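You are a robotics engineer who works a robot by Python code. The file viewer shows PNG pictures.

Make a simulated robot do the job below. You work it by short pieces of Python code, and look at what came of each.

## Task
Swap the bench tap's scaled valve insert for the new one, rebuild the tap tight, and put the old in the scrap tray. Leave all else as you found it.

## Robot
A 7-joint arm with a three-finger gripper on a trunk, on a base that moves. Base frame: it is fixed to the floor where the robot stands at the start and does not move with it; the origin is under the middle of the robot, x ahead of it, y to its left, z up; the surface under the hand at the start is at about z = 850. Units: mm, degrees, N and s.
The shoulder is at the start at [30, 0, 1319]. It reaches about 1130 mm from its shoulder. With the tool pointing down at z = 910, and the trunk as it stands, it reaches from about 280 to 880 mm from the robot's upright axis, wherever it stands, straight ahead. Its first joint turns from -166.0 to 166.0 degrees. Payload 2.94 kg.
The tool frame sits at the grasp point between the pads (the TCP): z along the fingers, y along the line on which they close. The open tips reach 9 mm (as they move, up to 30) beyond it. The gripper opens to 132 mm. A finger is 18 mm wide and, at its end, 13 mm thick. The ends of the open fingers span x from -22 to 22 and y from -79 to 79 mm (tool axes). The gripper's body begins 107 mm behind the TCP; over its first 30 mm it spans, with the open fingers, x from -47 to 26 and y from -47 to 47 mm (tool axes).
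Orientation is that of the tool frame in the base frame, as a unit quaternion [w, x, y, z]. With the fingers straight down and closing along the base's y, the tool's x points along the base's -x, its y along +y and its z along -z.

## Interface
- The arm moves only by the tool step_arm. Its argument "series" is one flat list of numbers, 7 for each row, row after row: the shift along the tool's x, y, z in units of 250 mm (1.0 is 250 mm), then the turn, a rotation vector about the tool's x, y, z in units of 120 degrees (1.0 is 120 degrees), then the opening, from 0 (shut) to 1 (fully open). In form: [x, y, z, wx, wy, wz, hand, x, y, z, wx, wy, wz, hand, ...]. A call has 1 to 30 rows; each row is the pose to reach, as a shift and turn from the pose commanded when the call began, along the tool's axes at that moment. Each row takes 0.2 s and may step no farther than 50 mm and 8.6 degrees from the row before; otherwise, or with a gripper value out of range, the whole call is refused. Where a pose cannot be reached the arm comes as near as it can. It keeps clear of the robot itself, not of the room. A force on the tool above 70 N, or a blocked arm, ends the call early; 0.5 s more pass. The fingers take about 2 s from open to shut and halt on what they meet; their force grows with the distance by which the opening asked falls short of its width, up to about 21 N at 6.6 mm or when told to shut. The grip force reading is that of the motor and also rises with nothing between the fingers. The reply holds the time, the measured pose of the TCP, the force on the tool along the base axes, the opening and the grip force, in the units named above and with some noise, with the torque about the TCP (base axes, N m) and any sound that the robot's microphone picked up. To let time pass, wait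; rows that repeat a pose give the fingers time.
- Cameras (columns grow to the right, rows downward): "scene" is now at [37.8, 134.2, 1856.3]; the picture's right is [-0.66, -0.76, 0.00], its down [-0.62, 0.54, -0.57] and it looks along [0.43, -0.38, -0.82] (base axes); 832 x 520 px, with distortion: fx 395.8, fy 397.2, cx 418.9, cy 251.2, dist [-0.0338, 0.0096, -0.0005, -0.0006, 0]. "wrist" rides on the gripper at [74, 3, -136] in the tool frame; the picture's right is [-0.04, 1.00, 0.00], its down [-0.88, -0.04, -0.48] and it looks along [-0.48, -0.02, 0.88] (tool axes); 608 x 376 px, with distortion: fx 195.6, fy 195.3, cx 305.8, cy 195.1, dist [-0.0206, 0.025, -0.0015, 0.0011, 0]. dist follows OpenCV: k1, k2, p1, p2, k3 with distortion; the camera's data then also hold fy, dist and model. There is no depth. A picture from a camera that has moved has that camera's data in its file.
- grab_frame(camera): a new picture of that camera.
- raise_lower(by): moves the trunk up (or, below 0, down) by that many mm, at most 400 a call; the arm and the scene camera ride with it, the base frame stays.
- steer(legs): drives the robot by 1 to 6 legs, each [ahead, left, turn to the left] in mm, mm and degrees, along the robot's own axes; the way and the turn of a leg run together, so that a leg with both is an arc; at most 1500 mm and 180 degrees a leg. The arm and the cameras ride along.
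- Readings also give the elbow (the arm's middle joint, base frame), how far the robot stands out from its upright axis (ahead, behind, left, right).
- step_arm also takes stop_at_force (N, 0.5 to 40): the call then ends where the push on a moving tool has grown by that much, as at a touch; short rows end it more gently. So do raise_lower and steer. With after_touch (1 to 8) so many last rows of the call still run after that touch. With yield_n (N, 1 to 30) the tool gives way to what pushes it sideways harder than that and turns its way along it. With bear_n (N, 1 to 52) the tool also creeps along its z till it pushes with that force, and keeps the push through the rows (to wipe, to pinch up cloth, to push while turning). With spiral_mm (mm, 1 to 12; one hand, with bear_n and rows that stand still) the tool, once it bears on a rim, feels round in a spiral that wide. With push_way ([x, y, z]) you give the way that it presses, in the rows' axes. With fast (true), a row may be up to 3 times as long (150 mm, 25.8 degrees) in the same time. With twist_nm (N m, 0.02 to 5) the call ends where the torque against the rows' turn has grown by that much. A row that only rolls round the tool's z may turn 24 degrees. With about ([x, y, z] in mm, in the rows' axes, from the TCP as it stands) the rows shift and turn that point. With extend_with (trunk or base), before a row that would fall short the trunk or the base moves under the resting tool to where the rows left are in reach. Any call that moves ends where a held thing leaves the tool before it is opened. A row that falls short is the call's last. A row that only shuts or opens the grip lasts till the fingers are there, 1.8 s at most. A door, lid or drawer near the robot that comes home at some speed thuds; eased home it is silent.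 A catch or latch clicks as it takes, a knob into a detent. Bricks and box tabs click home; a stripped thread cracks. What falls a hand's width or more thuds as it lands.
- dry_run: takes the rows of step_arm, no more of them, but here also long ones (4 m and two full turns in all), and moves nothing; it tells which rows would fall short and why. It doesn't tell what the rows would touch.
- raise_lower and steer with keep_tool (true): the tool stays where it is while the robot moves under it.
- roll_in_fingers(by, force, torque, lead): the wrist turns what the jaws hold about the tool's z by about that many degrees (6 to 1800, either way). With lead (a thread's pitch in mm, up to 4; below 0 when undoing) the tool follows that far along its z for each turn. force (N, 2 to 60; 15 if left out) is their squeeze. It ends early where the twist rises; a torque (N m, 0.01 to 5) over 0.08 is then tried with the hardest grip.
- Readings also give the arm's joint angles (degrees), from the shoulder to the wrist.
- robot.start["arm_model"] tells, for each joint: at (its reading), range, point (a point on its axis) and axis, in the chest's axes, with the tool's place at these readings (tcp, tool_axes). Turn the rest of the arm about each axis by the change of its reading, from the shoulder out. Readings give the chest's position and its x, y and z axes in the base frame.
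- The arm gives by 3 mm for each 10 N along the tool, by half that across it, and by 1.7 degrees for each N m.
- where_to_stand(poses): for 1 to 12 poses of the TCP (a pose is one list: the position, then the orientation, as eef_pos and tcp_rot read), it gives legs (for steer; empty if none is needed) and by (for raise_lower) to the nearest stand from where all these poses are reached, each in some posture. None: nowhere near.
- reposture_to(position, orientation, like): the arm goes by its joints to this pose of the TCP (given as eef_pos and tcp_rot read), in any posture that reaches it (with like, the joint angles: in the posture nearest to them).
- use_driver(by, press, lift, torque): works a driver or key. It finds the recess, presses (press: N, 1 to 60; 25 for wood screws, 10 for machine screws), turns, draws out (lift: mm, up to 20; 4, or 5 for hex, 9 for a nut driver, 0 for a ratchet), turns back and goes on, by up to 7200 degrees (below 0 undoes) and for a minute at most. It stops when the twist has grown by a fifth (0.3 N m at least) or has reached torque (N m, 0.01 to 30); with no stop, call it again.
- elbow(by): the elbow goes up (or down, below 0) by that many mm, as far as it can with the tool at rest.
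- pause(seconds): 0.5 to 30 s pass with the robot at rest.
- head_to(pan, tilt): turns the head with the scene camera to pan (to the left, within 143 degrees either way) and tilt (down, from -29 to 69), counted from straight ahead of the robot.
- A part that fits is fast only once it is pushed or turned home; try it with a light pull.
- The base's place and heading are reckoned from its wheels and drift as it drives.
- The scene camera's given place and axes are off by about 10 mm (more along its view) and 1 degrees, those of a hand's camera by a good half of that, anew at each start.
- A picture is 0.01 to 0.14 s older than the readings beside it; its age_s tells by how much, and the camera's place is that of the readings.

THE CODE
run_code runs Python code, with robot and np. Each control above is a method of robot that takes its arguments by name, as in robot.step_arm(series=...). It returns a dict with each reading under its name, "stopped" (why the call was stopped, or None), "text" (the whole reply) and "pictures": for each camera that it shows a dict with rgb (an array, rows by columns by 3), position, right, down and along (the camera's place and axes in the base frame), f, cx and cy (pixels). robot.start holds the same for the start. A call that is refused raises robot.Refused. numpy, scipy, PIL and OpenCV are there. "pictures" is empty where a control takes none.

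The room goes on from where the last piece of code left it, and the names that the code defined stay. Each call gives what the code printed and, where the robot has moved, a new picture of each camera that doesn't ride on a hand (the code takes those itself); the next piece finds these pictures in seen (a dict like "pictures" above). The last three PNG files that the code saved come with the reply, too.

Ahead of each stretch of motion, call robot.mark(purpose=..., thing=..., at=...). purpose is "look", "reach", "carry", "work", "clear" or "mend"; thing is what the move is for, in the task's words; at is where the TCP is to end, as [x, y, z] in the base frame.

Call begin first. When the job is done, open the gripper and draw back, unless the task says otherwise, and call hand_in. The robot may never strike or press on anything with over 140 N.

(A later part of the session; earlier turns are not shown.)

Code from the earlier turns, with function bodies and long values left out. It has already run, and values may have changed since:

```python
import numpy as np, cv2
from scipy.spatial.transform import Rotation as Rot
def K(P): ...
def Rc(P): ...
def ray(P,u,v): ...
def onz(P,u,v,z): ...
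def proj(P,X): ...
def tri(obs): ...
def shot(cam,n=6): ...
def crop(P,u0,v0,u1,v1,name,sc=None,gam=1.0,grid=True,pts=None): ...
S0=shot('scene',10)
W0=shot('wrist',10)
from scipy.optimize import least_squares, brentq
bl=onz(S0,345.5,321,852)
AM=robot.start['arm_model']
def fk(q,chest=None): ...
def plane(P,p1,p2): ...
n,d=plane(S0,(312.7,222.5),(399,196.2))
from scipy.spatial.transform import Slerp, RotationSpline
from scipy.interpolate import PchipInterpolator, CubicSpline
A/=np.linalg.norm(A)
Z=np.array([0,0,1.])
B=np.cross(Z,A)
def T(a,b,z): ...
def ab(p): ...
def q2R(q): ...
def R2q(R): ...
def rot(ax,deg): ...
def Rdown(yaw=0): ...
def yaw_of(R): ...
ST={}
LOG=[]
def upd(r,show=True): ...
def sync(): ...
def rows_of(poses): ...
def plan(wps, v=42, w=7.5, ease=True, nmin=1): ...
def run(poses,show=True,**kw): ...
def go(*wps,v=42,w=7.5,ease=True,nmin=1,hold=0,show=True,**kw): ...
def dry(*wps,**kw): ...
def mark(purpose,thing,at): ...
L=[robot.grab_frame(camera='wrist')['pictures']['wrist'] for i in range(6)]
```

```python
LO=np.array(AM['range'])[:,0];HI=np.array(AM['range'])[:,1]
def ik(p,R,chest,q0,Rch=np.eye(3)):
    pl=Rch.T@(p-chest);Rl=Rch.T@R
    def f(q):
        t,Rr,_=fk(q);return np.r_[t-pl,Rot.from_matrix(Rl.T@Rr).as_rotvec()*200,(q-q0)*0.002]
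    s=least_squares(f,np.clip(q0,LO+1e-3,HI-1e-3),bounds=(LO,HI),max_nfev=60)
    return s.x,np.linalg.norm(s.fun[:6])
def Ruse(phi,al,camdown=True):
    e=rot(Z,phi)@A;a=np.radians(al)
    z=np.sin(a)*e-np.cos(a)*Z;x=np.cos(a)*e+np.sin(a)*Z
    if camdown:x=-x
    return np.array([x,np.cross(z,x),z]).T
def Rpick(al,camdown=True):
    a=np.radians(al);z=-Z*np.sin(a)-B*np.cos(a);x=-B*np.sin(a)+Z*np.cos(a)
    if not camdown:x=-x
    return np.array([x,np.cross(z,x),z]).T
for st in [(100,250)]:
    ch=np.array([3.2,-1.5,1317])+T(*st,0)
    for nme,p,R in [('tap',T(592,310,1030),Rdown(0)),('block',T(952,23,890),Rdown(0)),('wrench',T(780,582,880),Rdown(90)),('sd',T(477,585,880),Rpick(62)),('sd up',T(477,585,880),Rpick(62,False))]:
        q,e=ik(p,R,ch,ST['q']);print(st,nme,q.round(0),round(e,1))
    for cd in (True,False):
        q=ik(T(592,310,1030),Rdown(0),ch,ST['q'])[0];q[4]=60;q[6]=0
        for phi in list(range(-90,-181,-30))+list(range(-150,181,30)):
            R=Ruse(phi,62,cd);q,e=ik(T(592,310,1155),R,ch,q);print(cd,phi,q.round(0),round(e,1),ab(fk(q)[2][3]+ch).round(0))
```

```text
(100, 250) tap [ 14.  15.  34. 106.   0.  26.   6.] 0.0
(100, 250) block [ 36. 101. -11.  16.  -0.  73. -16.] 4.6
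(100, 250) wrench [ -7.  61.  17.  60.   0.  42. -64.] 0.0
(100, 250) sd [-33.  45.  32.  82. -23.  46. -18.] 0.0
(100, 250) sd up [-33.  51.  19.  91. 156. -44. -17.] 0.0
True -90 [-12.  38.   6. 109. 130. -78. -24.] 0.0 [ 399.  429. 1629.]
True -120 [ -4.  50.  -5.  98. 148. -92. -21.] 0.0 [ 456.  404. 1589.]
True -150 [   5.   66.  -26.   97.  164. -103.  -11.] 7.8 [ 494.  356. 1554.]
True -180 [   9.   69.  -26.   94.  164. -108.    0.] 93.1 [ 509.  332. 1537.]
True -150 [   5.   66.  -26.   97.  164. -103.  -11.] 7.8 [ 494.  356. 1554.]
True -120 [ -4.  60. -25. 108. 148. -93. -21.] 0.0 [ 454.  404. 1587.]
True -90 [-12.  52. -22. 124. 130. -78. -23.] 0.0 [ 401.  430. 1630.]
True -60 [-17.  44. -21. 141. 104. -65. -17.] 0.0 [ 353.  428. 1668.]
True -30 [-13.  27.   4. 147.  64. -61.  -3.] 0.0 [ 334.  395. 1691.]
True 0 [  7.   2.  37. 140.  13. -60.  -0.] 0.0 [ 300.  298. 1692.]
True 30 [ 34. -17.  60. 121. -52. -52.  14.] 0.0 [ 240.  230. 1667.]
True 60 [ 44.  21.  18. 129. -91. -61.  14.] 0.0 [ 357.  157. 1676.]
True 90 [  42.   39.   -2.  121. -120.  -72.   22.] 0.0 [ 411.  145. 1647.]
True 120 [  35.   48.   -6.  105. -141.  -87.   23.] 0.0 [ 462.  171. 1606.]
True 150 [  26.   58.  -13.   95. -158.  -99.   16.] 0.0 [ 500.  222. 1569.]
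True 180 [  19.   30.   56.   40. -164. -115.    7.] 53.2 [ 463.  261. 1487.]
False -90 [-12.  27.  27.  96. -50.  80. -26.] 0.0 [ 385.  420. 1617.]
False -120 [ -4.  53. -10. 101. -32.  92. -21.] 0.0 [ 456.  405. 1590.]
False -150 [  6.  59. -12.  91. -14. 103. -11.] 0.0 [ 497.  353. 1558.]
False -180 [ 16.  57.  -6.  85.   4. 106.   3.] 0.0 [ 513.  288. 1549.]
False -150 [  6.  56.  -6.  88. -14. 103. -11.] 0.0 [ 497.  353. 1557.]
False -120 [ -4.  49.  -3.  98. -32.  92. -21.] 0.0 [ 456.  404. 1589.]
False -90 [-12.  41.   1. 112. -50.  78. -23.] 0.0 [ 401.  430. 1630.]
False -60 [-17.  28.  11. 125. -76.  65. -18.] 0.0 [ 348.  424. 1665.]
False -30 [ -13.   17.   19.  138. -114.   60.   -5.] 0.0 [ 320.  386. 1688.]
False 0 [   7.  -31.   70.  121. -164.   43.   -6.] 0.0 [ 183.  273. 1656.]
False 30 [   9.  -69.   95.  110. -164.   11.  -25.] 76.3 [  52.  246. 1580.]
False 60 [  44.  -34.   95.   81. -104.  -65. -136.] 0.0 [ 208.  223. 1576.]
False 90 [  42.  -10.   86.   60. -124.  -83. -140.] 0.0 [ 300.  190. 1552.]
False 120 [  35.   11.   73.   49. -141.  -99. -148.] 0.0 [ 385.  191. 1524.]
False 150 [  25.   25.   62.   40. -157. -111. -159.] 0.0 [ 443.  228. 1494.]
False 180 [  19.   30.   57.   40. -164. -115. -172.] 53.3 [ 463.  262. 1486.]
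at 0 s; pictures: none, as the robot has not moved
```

```python
for uv in [(365,64),(362,48),(360,38)]:
    for z in (100,200,300,400,500,600,700,800):
        p=onz(W0,*uv,z);print(uv,z,np.hypot(*p[:2]).round(0),end=' | ')
    print()
for nme,uv in [('leg L foot',(212,478)),('legL2',(178,492)),('legL top',(155,435)),('legR',(470,370))]:
    print(nme,ab(onz(S0,*uv,0)),ab(onz(S0,*uv,820)))
print(ab(onz(S0,35,472,850)),ab(onz(S0,470,315,850)),ab(onz(S0,67,257,850)),ab(onz(S0,428,157,850)))
crop(S0,360,300,660,520,'s1.png')
ch=np.array([3.2,-1.5,1317])+T(110,200,0)
for nme,p,R in [('block',T(952,23,890),Rdown(0)),('insert',T(865,-41,890),Rdown(0)),('wrench',T(780,582,880),Rdown(90))]:
    q,e=ik(p,R,ch,ST['q']);print(nme,q.round(0),round(e,1),np.array([ab(x+ch) for x in fk(q)[2][2:6]]).round(0))
```

```text
(365, 64) 100 264.0 | (365, 64) 200 275.0 | (365, 64) 300 288.0 | (365, 64) 400 302.0 | (365, 64) 500 319.0 | (365, 64) 600 336.0 | (365, 64) 700 355.0 | (365, 64) 800 375.0 | 
(362, 48) 100 203.0 | (362, 48) 200 221.0 | (362, 48) 300 241.0 | (362, 48) 400 263.0 | (362, 48) 500 286.0 | (362, 48) 600 309.0 | (362, 48) 700 333.0 | (362, 48) 800 358.0 | 
(360, 38) 100 168.0 | (360, 38) 200 192.0 | (360, 38) 300 216.0 | (360, 38) 400 242.0 | (360, 38) 500 268.0 | (360, 38) 600 294.0 | (360, 38) 700 321.0 | (360, 38) 800 349.0 | 
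leg L foot [446.99 876.88   0.  ] [245.29 550.97 820.  ]
legL2 [ 444.1  1012.18    0.  ] [243.68 626.5  820.  ]
legL top [ 706.7  1097.45    0.  ] [390.27 674.1  820.  ]
legR [ 473.63 -312.45    0.  ] [ 260.16 -112.99  820.  ]
[392.93 917.71 850.  ] [ 393.01 -172.54  850.  ] [1024.79  916.34  850.  ] [1033.11 -305.18  850.  ]
s1.png origin 360 300 scale 4
block [ 33.  87.  -1.  31.  -0.  63. -13.] 0.0 [[ 354.  160. 1332.]
 [ 575.  109. 1307.]
 [ 708.   79. 1285.]
 [ 952.   23. 1158.]]
insert [ 39.  68.  12.  52.  -0.  48. -19.] 0.0 [[ 332.  142. 1403.]
 [ 547.   68. 1401.]
 [ 667.   27. 1345.]
 [ 865.  -41. 1158.]]
wrench [-10.  64.  16.  57.   0.  44. -60.] 0.0 [[ 310.  311. 1417.]
 [ 507.  425. 1418.]
 [ 612.  485. 1351.]
 [ 780.  582. 1148.]]
at 0 s; pictures: s1.png
```

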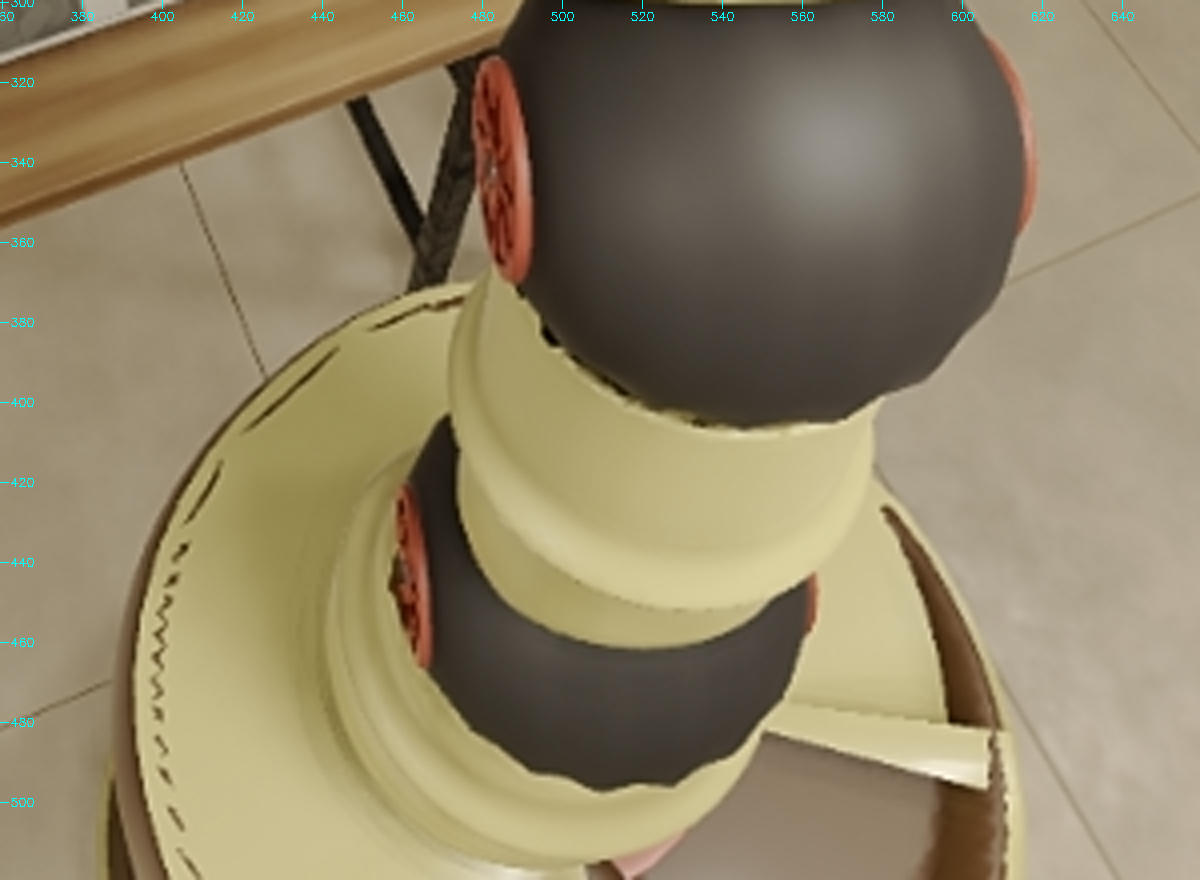

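```python
mark('reach','bench tap',T(600,320,1110))
go((T(480,105,1112),Rdown(10),None))
d=T(120,215,0)
r=upd(robot.steer(legs=[[float(d[0]),float(d[1]),0]]));sync()
print(r['text'])
W1=shot('wrist',8);W1['tp']=ST['p'].copy();W1['tR']=ST['R'].copy()
crop(W1,0,0,608,376,'w.png')
```

```text
t 2.7 abz [ 478.38  105.61 1112.6 ] yaw 10.2 zax [  0.36  -0.02 -57.3 ] F [ 0.98 -0.07 -0.8 ] M [0.   0.02 0.03] open 131.9 ff 0.0 q [  8.   5.  30. 110.   0.  34.   2.] stop None {"joints allow a turn about the tool's z of": [170.0, -170.0]}
t 5.3 abz [ 595.88  311.84 1113.2 ] yaw 9.8 zax [  0.11   0.03 -57.3 ] F [-0.67  0.08  0.6 ] M [-0.02  0.   -0.02] open 131.9 ff 0.1 q [  8.   5.  30. 110.   0.  34.   2.] stop None {}
time_s: 5.3
eef_pos: [666.1, 92.9, 1113.2]
tcp_rot: [0.001, 0.086, 0.996, 0.0]
force: [-0.6, 0.3, 0.6]
torque: [-0.02, 0.01, -0.02]
opening: 131.9
finger_force: 0.1
joint angles: [7.9, 5.3, 30.2, 109.6, 0.1, 34.5, 1.7]
elbow: [393.2, 130.4, 1699.0]
trunk travel left (down, up): [-382.0, 158.0]
robot x, y, heading: [178.9, 152.9, 0.1]
stands out: [544.0, 300.0, 272.0, 272.0]
chest position: [185.7, 155.9, 1317.3]
chest axes: [[1.0, -0.0043, -0.0044], [0.0043, 1.0, -0.0007], [0.0044, 0.0007, 1.0]]
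head pan, tilt: [-41.0, 54.8]
w.png origin 0 0 scale 2
at 5 s; pictures: scene, w.png
```

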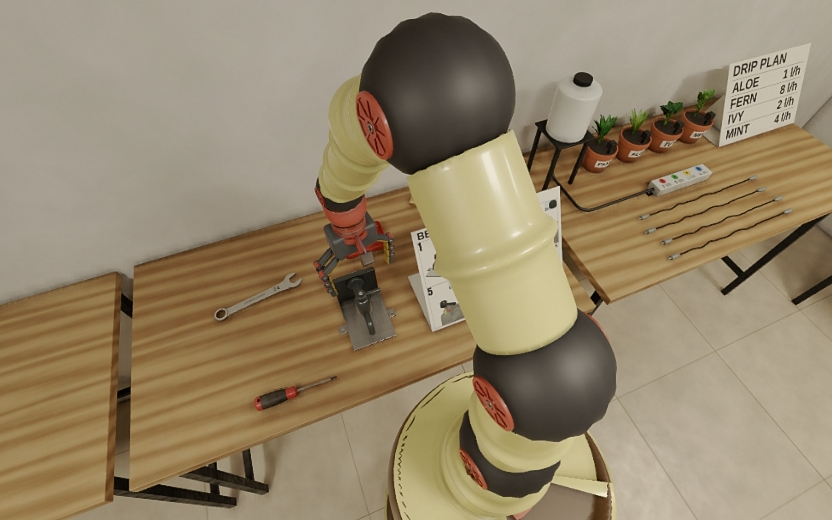

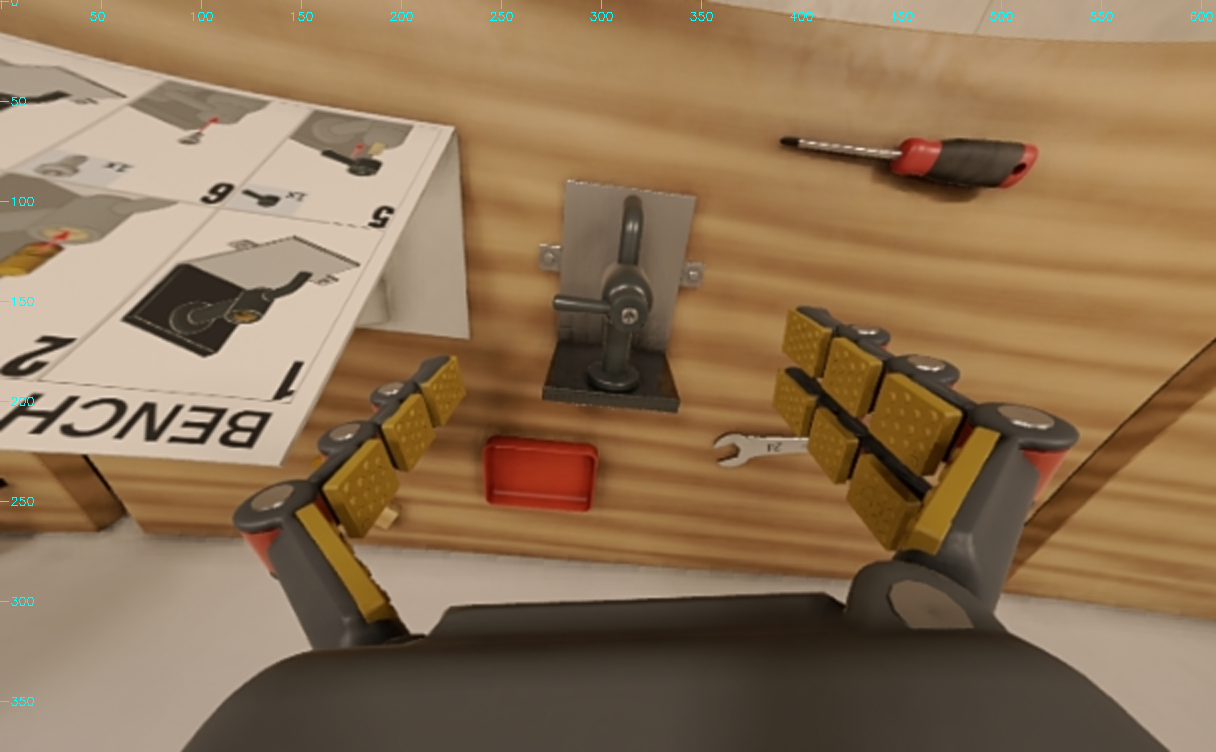

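```python
S1=shot('scene',8)
crop(W1,260,80,360,210,'w.png',gam=.75)
crop(W1,380,55,530,110,'w2.png')
crop(S1,325,255,405,355,'s1.png',gam=.75)
```

```text
w.png origin 260 80 scale 8
w2.png origin 380 55 scale 9
s1.png origin 325 255 scale 11
at 5 s; pictures: w.png, w2.png, s1.png
```

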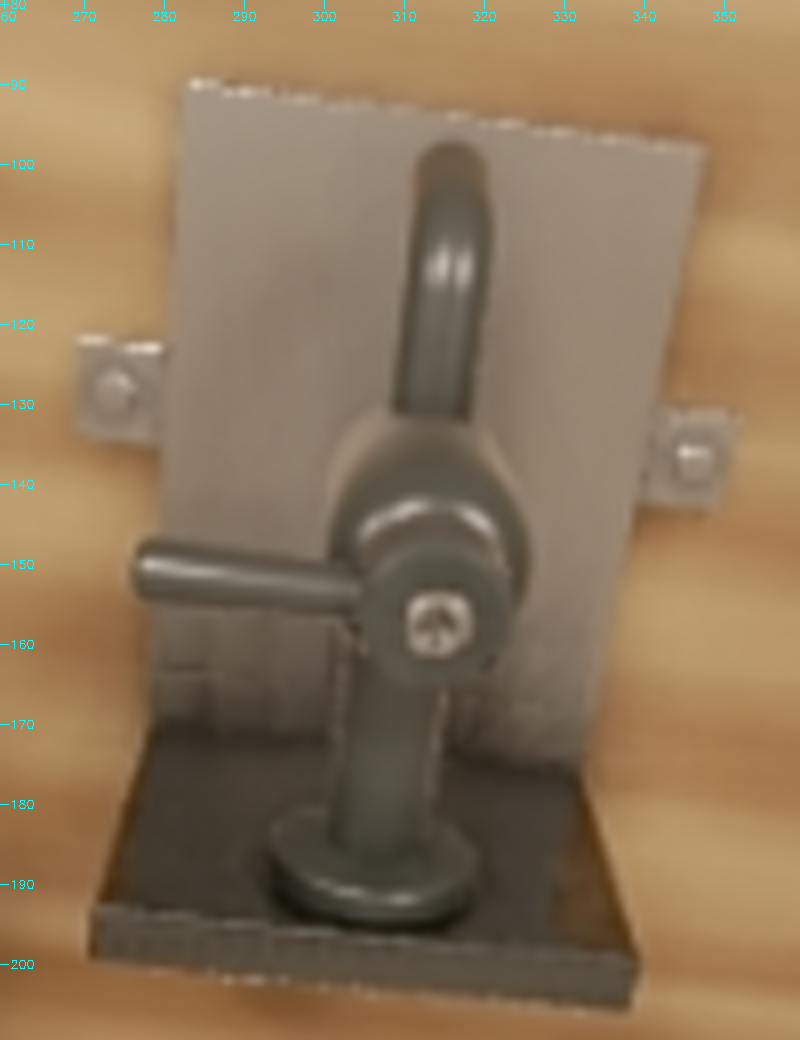

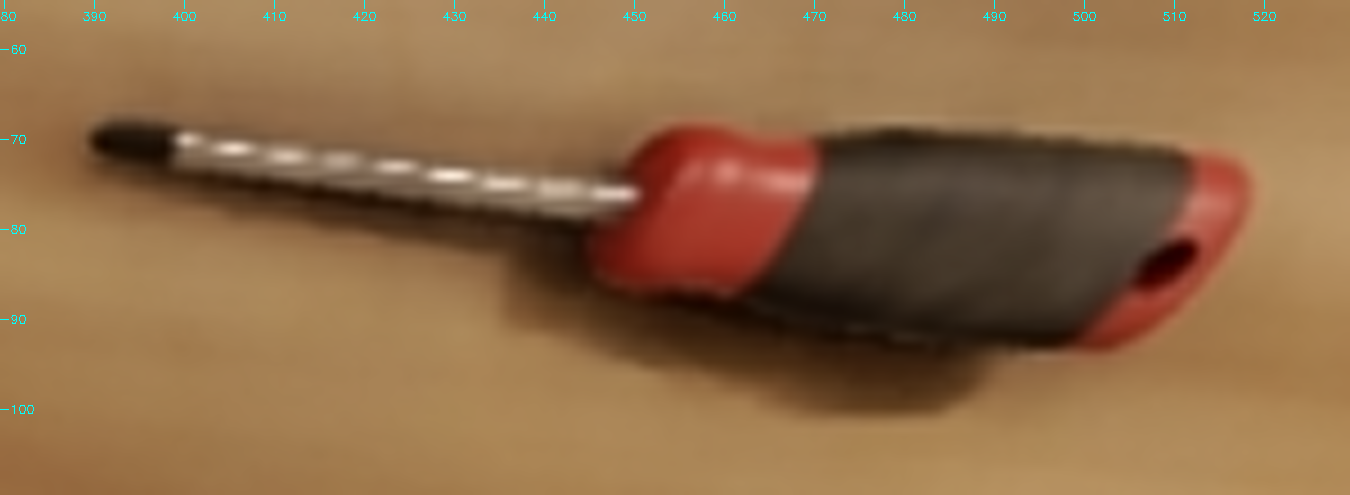

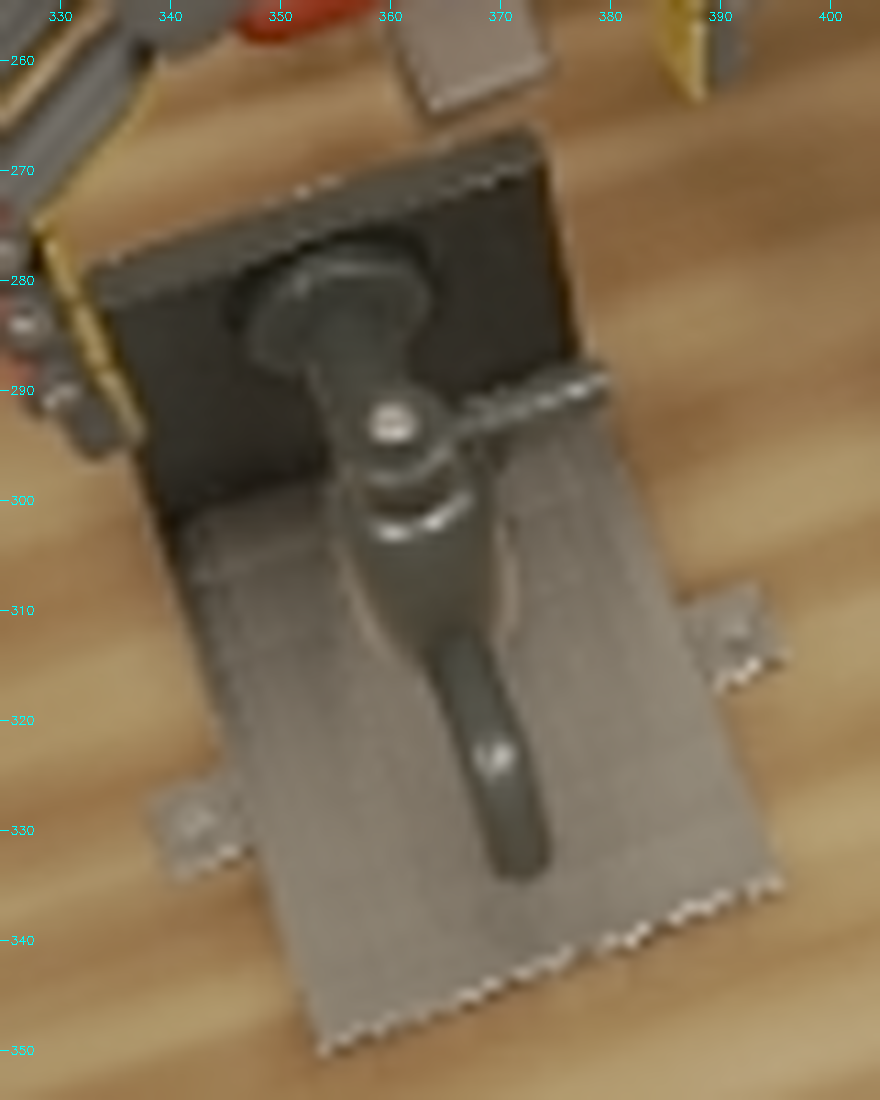

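```python
print(tri([(S1,360.1,292.9),(W1,314.2,157.4)]), ab(tri([(S1,360.1,292.9),(W1,314.2,157.4)])[0]))
def wshot(n=8):
    P=shot('wrist',n);P['tp']=ST['p'].copy();P['tR']=ST['R'].copy();P['open']=ST['r']['opening'];return P
mark('reach','screwdriver',T(478,580,880))
go((T(595,325,1045),Rdown(45),110))
W2=wshot()
go((T(578,385,990),Rdown(85),85))
W3=wshot()
for P,n in((W2,'w.png'),(W3,'w2.png')):
    u,v=proj(P,T(592,310,1010)).astype(int);print(u,v)
    crop(P,max(u-50,0),max(v-45,0),u+50,v+45,n,gam=.75)
crop(W3,0,0,608,376,'w3.png')
```

```text
(array([ 657.02,   99.23, 1036.  ]), [array([-2.62, -0.48]), array([-4.52, -3.3 ])]) [ 585.2   314.75 1036.  ]
t 7.5 abz [ 594.61  323.71 1044.2 ] yaw 45.0 zax [ -0.16   0.04 -57.3 ] F [-0.21 -0.61 -0.2 ] M [ 0.    0.   -0.01] open 114.5 ff 0.0 q [  6.  11.  34. 107.   0.  27. -32.] stop None {"joints allow a turn about the tool's z of": [200.0, -140.0]}
t 10.0 abz [579.22 383.94 989.7 ] yaw 85.2 zax [  0.14   0.18 -57.3 ] F [0.4  0.36 0.  ] M [0.01 0.   0.02] open 85.1 ff 0.3 q [ -2.  17.  37. 105.   0.  21. -65.] stop None {"joints allow a turn about the tool's z of": [230.0, -100.0]}
295 166
w.png origin 245 121 scale 12
260 91
w2.png origin 210 46 scale 12
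w3.png origin 0 0 scale 2
at 10 s; pictures: scene, w.png, w2.png, w3.png
```

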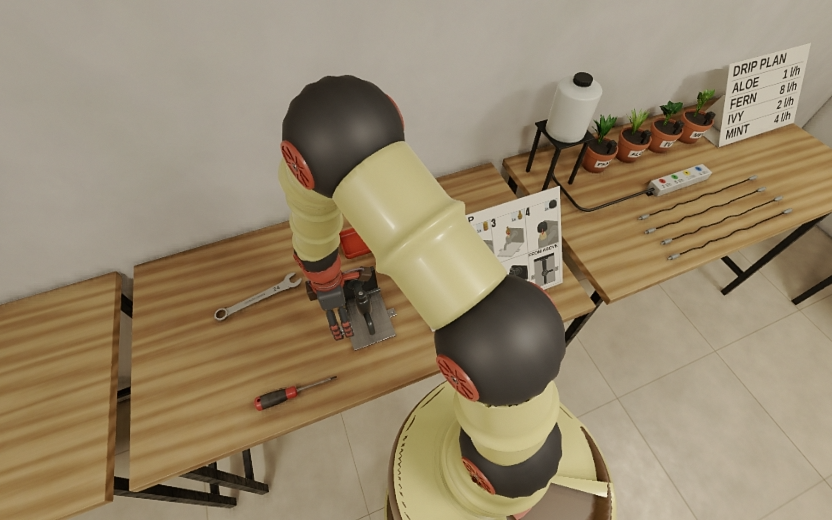

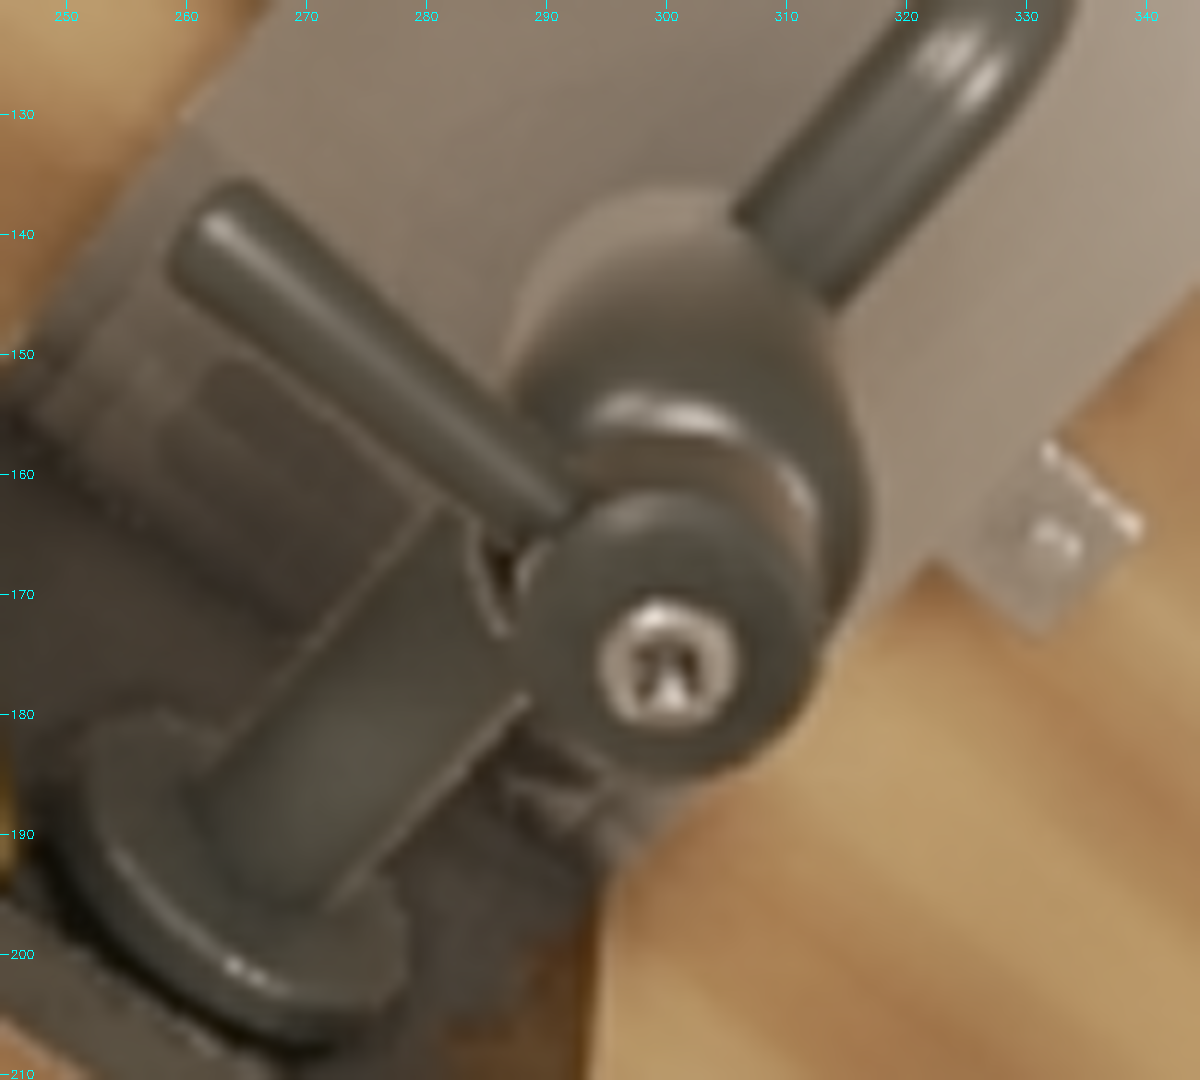

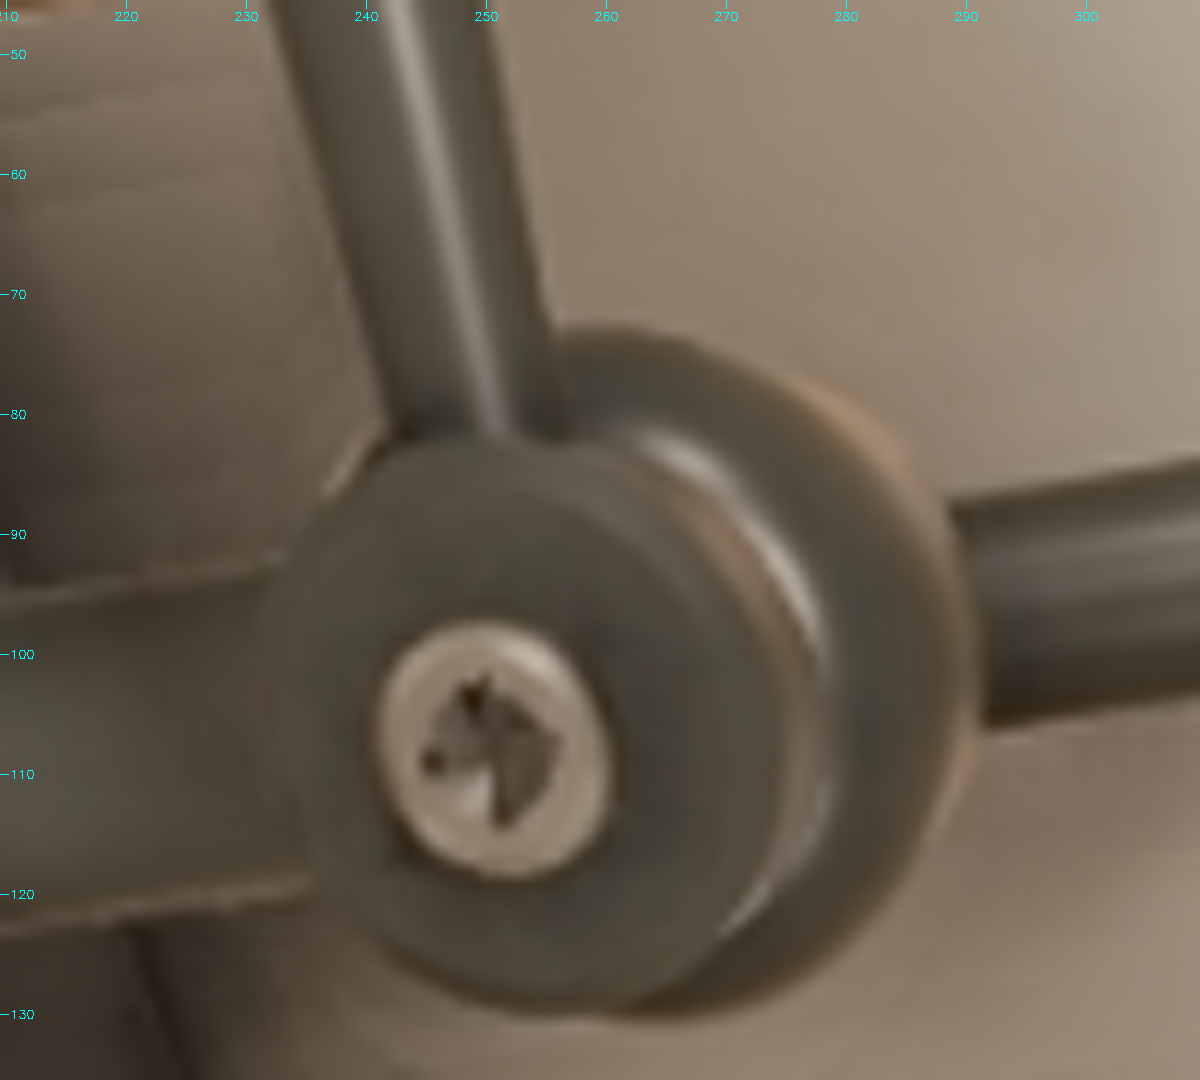

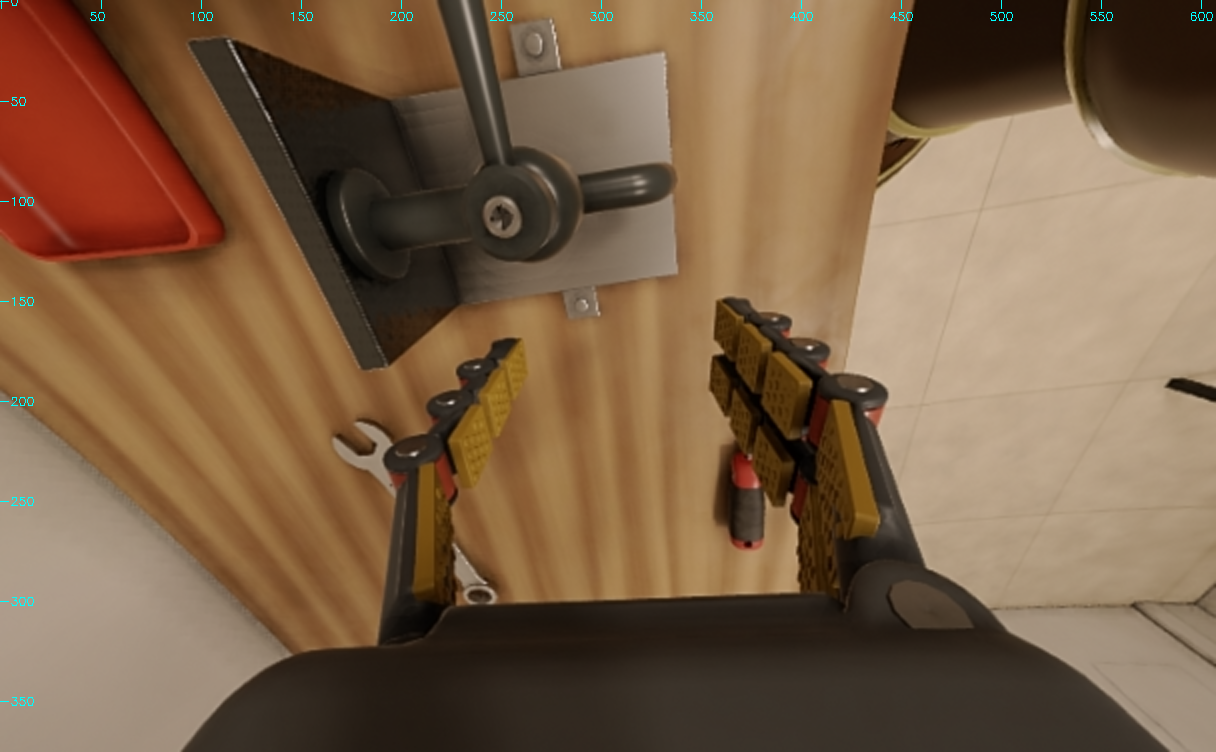

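```python
S3=shot('scene',8)
crop(W2,200,60,400,240,'w.png',sc=6,gam=.8)
crop(W3,80,0,350,195,'w2.png',sc=5,gam=.8)
crop(W3,220,135,410,260,'w3.png',sc=7,gam=.8)
```

```text
w.png origin 200 60 scale 6
w2.png origin 80 0 scale 5
w3.png origin 220 135 scale 7
at 10 s; pictures: w.png, w2.png, w3.png
```

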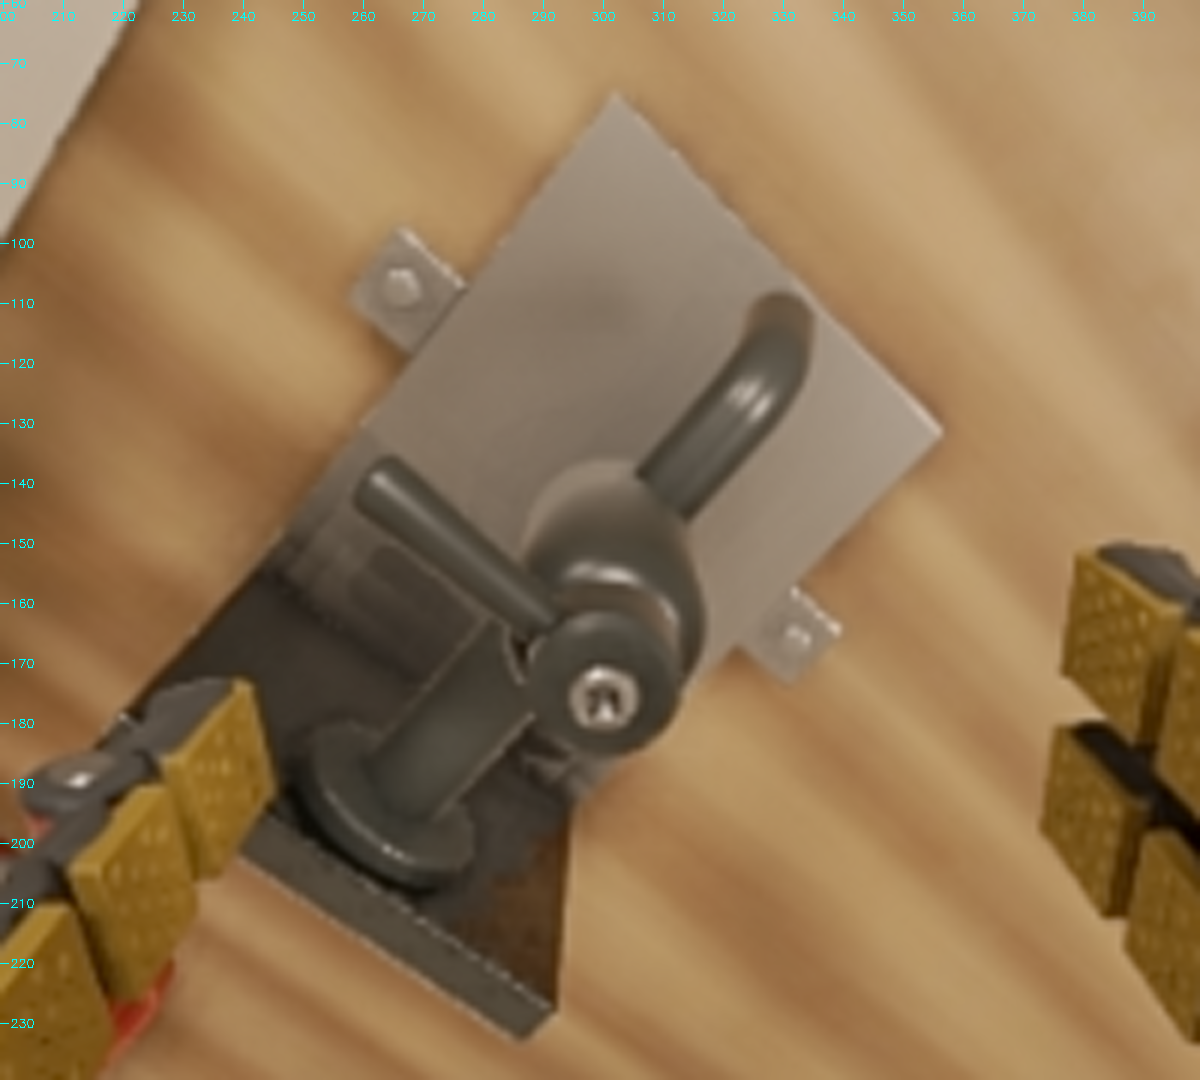

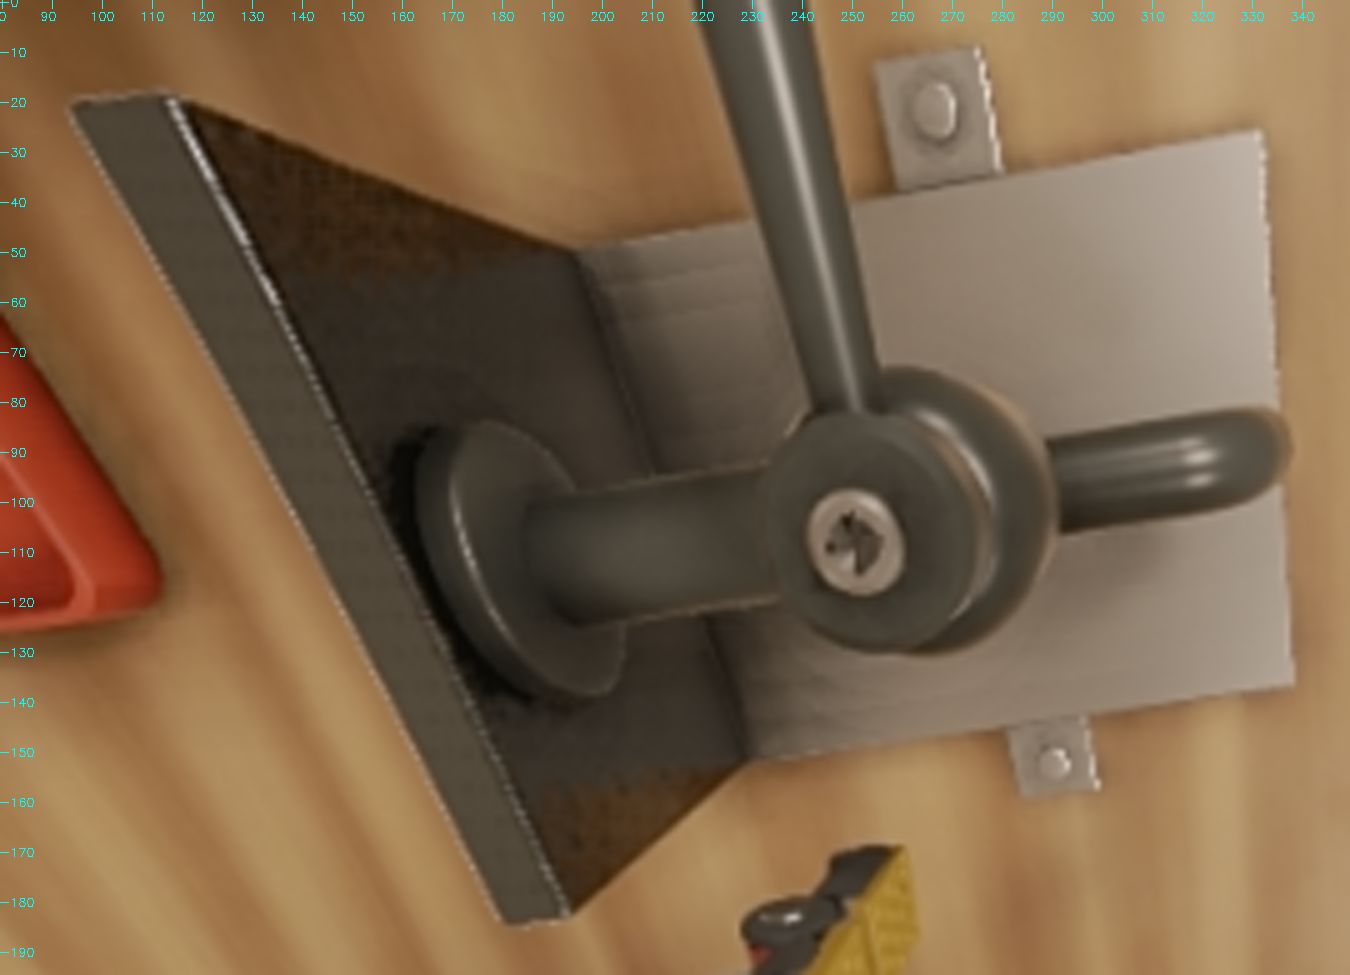

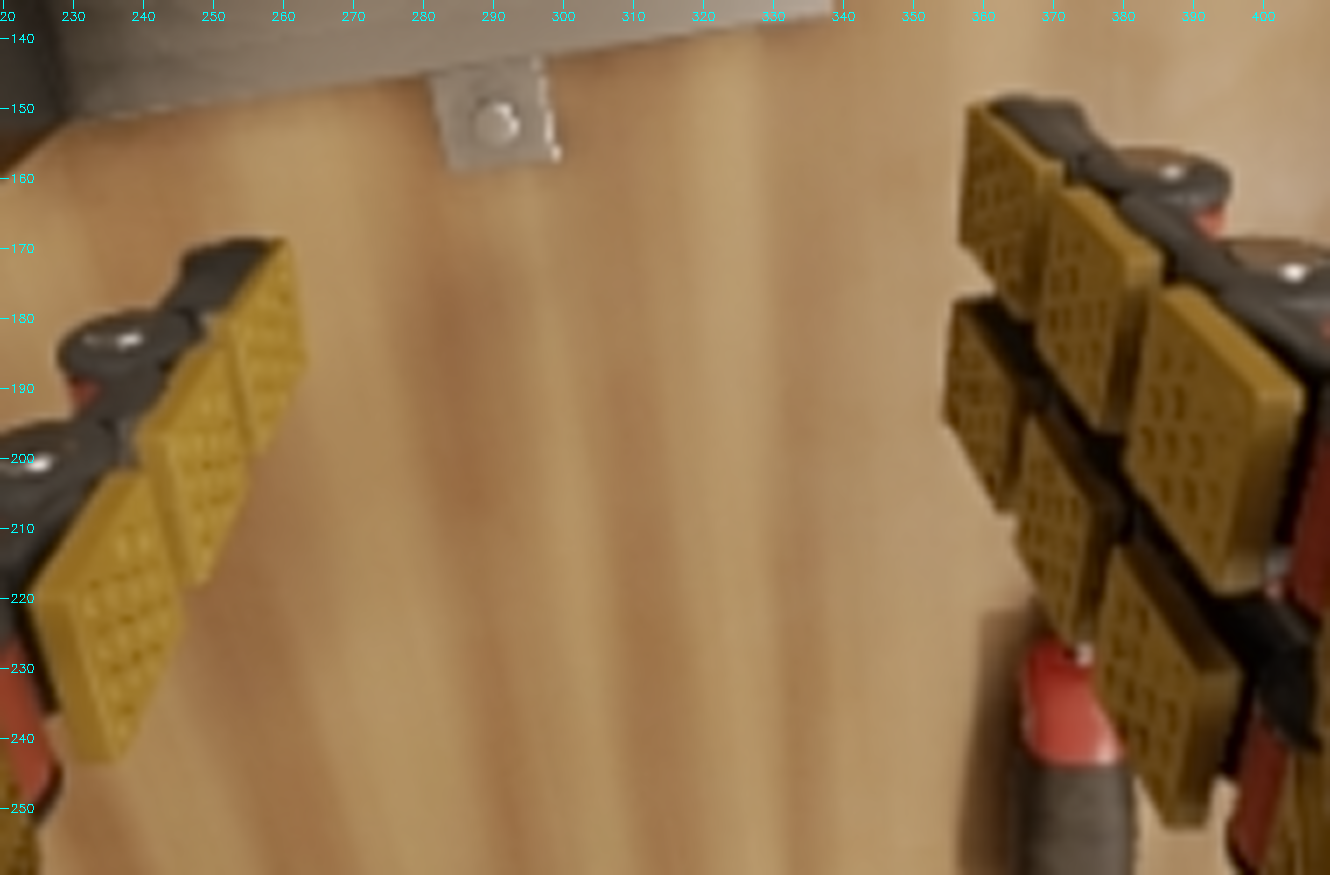

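```python
W0['tp']=np.array(robot.start['eef_pos']);W0['tR']=q2R(robot.start['tcp_rot'])
for P in (W0,W1,W2,W3):
    print(P['tR'].T@(P['position']-P['tp']),np.degrees(Rot.from_matrix(P['tR'].T@Rc(P)).as_rotvec()))
CP=np.mean([P['tR'].T@(P['position']-P['tp']) for P in (W0,W1,W2,W3)],0)
CR=Rot.from_matrix([P['tR'].T@Rc(P) for P in (W0,W1,W2,W3)]).mean().as_matrix()
OBS=[(W1,dict(FR=(283.0,89.75),FL=(347.75,98.1),tR=(273.9,127.9),tL=(346,136.75),rR=(270.6,198.9),fR=(271.1,193.1),rL=(338.5,205.6),fL=(339.4,199.25),sc=(314.25,157.4),iR=(278.9,170.5),iL=(332.25,175.5))),
(W2,dict(FR=(302,74.7),FL=(356.8,131.5),tR=(266.5,107.3),tL=(332.3,165.7),rL=(286.5,233.3),fL=(292.3,227.7),sc=(300.2,175.8))),
(W3,dict(FR=(332.1,25.5),FL=(338.5,136.3),tR=(266.7,21.5),tL=(290.3,151.9),rR=(93.1,20.1),fR=(113.5,17.9),rL=(180.1,184.5),fL=(193.5,182.7),sc=(250.7,107.9),iR=(194.9,49.7),iL=(229.5,151.9)))]
PADS=[(85.1,[(260.5,168.6),(263.5,186.2),(357.8,149.6),(356.6,168.8),(355.6,177.6),(354.2,193.4)]),(114.5,[(241.3,173.2),(245.7,190.5),(378.8,151.8),(376.3,171.5),(375.2,180.8),(372.8,197.7)])]
def camfix(P,d,dp=np.zeros(6)):
    Q=dict(P);R=Rc(P)
    Rt=R@CR.T; tp=P['position']-Rt@CP
    Rt=Rot.from_rotvec(np.radians(dp[3:])).as_matrix()@Rt; tp=tp+dp[:3]
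    R2=Rt@CR@Rot.from_rotvec(np.radians(d[3:])).as_matrix()
    Q['position']=tp+Rt@(CP+d[:3]);Q['right'],Q['down'],Q['along']=R2.T;return Q
def toolcam(d):
    Q=dict(W1);R2=CR@Rot.from_rotvec(np.radians(d[3:])).as_matrix()
    Q['position']=CP+d[:3];Q['right'],Q['down'],Q['along']=R2.T;return Q
def bundle(OBS,show=True):
    names=sorted({k for _,o in OBS for k in o if sum(k in oo for _,oo in OBS)>1})
    X0=np.array([tri([(P,*o[k]) for P,o in OBS if k in o])[0] for k in names])
    nv=len(OBS);npad=len(PADS)
    def f(x):
        d=x[:6];dp=x[6:6+6*nv].reshape(-1,6);pz=x[6+6*nv:6+6*nv+npad+3];X=x[9+6*nv+npad:].reshape(-1,3)
        r=[d[:3]/4,d[3:]/.5,(dp[:,:3]/.25).ravel(),(dp[:,3:]/.08).ravel(),[(pz[-3]-9)/1,(pz[-2]-13)/.7,pz[-1]/.7]]
        for (P,o),e in zip(OBS,dp):
            Q=camfix(P,d,e);ks=[k for k in o if k in names]
            r.append(((proj(Q,X[[names.index(k) for k in ks]])-np.array([o[k] for k in ks]))/.35).ravel())
        Q=toolcam(d);hw,c,dy=pz[-3:]
        for (g,uv),z in zip(PADS,pz):
            h=g/2+dy;Y=[[hw,-h,z],[-hw,-h,z],[c+hw,h,z],[c-hw,h,z],[-c+hw,h,z],[-c-hw,h,z]]
            r.append(((proj(Q,Y)-np.array(uv))/.5).ravel())
        return np.concatenate(r)
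    s=least_squares(f,np.r_[np.zeros(6+6*nv),[15]*npad,9,13,0,X0.ravel()],loss='soft_l1',f_scale=2)
    x=s.x;C=np.linalg.inv(s.jac.T@s.jac);sd=np.sqrt(np.diag(C))
    X=x[9+6*nv+npad:].reshape(-1,3)
    if show:
        print('d',x[:6],'sd',sd[:6],'rms',np.sqrt(np.mean(s.fun**2)));print('pads',x[6+6*nv:9+6*nv+npad],sd[6+6*nv:9+6*nv+npad]);print(x[6:6+6*nv].reshape(-1,6))
        for k,p,e in zip(names,X,sd[9+6*nv+npad:].reshape(-1,3)): print(k,ab(p),e)
    return x[:6],dict(zip(names,X))
D,PT=bundle(OBS)
```

```text
[  75.27    4.   -136.95] [-21.97 -22.91  90.45]
[  73.52    2.92 -136.55] [-21.89 -22.78  90.52]
[  73.56    4.02 -136.38] [-22.04 -22.97  90.32]
[  72.12    4.88 -136.35] [-21.81 -22.85  90.45]
d [-3.35 -4.8  -0.09 -0.6   0.32  0.43] sd [0.72 0.69 4.   0.15 0.21 0.13] rms 0.4781649907043808
pads [26.85 18.09  8.55 12.85  0.09] [4.15 4.11 0.15 0.18 0.35]
[[ 0.1   0.15  0.03  0.05 -0.04  0.02]
 [ 0.04 -0.15 -0.02 -0.03  0.   -0.04]
 [-0.14 -0.   -0.01  0.    0.01 -0.  ]]
FL [534.95 380.2  853.82] [0.52 1.19 5.86]
FR [535.8  261.94 850.56] [0.66 0.69 5.13]
fL [688.43 380.06 957.98] [2.95 0.89 5.59]
fR [695.33 260.73 948.3 ] [2.03 1.74 5.28]
iL [683.97 378.22 866.26] [12.85  2.38 27.36]
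iR [689.14 264.15 856.52] [3.2  2.83 9.62]
rL [702.24 380.6  957.46] [3.03 0.85 5.44]
rR [708.27 261.06 948.83] [2.4  1.95 5.44]
sc [ 604.    321.28 1007.2 ] [0.97 0.4  4.63]
tL [603.65 393.45 851.54] [1.75 1.67 8.07]
tR [605.26 249.12 848.48] [0.72 1.11 5.57]
at 10 s; pictures: none, as the robot has not moved
```

```python
for i in range(5):
    r=robot.pause(seconds=0.5);P=robot.grab_frame(camera='wrist')['pictures']['wrist']
    print(r['eef_pos'],r['tcp_rot'],r['joint angles'],r['chest position'],P['position'],P['along']*100,r['force'],r['torque'])
def fkw(r):
    t,R,_=fk(r['joint angles']);Rch=np.array(r['chest axes']).T
    return Rch@t+r['chest position'],Rch@R
for l in LOG: print(np.array(l['eef_pos'])-fkw(l)[0])
for P in (W0,W1,W2,W3):
    Rt=Rc(P)@CR.T;print(P['position']-Rt@CP-P['tp'])
```

```text
[675.2, 167.2, 989.3] [0.001, -0.541, 0.841, 0.0] [-1.5, 16.7, 37.4, 104.5, 0.4, 21.0, -64.5] [185.5, 156.2, 1317.3] [ 640.   102.2 1125.4] [ 21.8   42.32 -87.94] [0.3, -0.5, 0.1] [-0.01, -0.05, 0.01]
[675.2, 167.2, 989.3] [0.001, -0.541, 0.841, 0.0] [-1.5, 16.7, 37.4, 104.5, 0.3, 21.0, -64.5] [185.5, 156.2, 1317.3] [ 640.   102.3 1125.4] [ 21.8   42.32 -87.94] [0.0, -0.9, -0.1] [0.02, -0.01, -0.02]
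[675.2, 167.2, 989.3] [0.001, -0.541, 0.841, 0.0] [-1.5, 16.7, 37.4, 104.5, 0.3, 21.0, -64.5] [185.5, 156.2, 1317.3] [ 640.   102.3 1125.4] [ 21.8   42.32 -87.94] [-0.1, -0.9, -0.5] [0.01, 0.0, -0.02]
[675.2, 167.2, 989.3] [0.001, -0.541, 0.841, 0.0] [-1.5, 16.7, 37.4, 104.5, 0.3, 21.0, -64.5] [185.5, 156.2, 1317.3] [ 640.   102.3 1125.4] [ 21.8   42.32 -87.94] [-0.4, -0.4, -0.4] [0.01, 0.02, -0.02]
[675.2, 167.2, 989.3] [0.001, -0.541, 0.841, 0.0] [-1.5, 16.7, 37.4, 104.5, 0.3, 21.0, -64.5] [185.5, 156.2, 1317.3] [ 640.   102.3 1125.4] [ 21.8   42.32 -87.94] [0.2, -0.1, -0.3] [0.0, 0.0, 0.03]
[ 6.03 -1.72 -2.51]
[ 3.22 -1.28 -4.6 ]
[ 3.36  0.04 -2.71]
[ 2.42  0.05 -3.52]
[ 3.95 -1.68 -3.24]
[-1.55  0.04  0.45]
[-0.28 -0.94 -0.13]
[ 0.28  0.31 -0.  ]
[-0.18  1.48 -0.32]
at 13 s; pictures: scene
```

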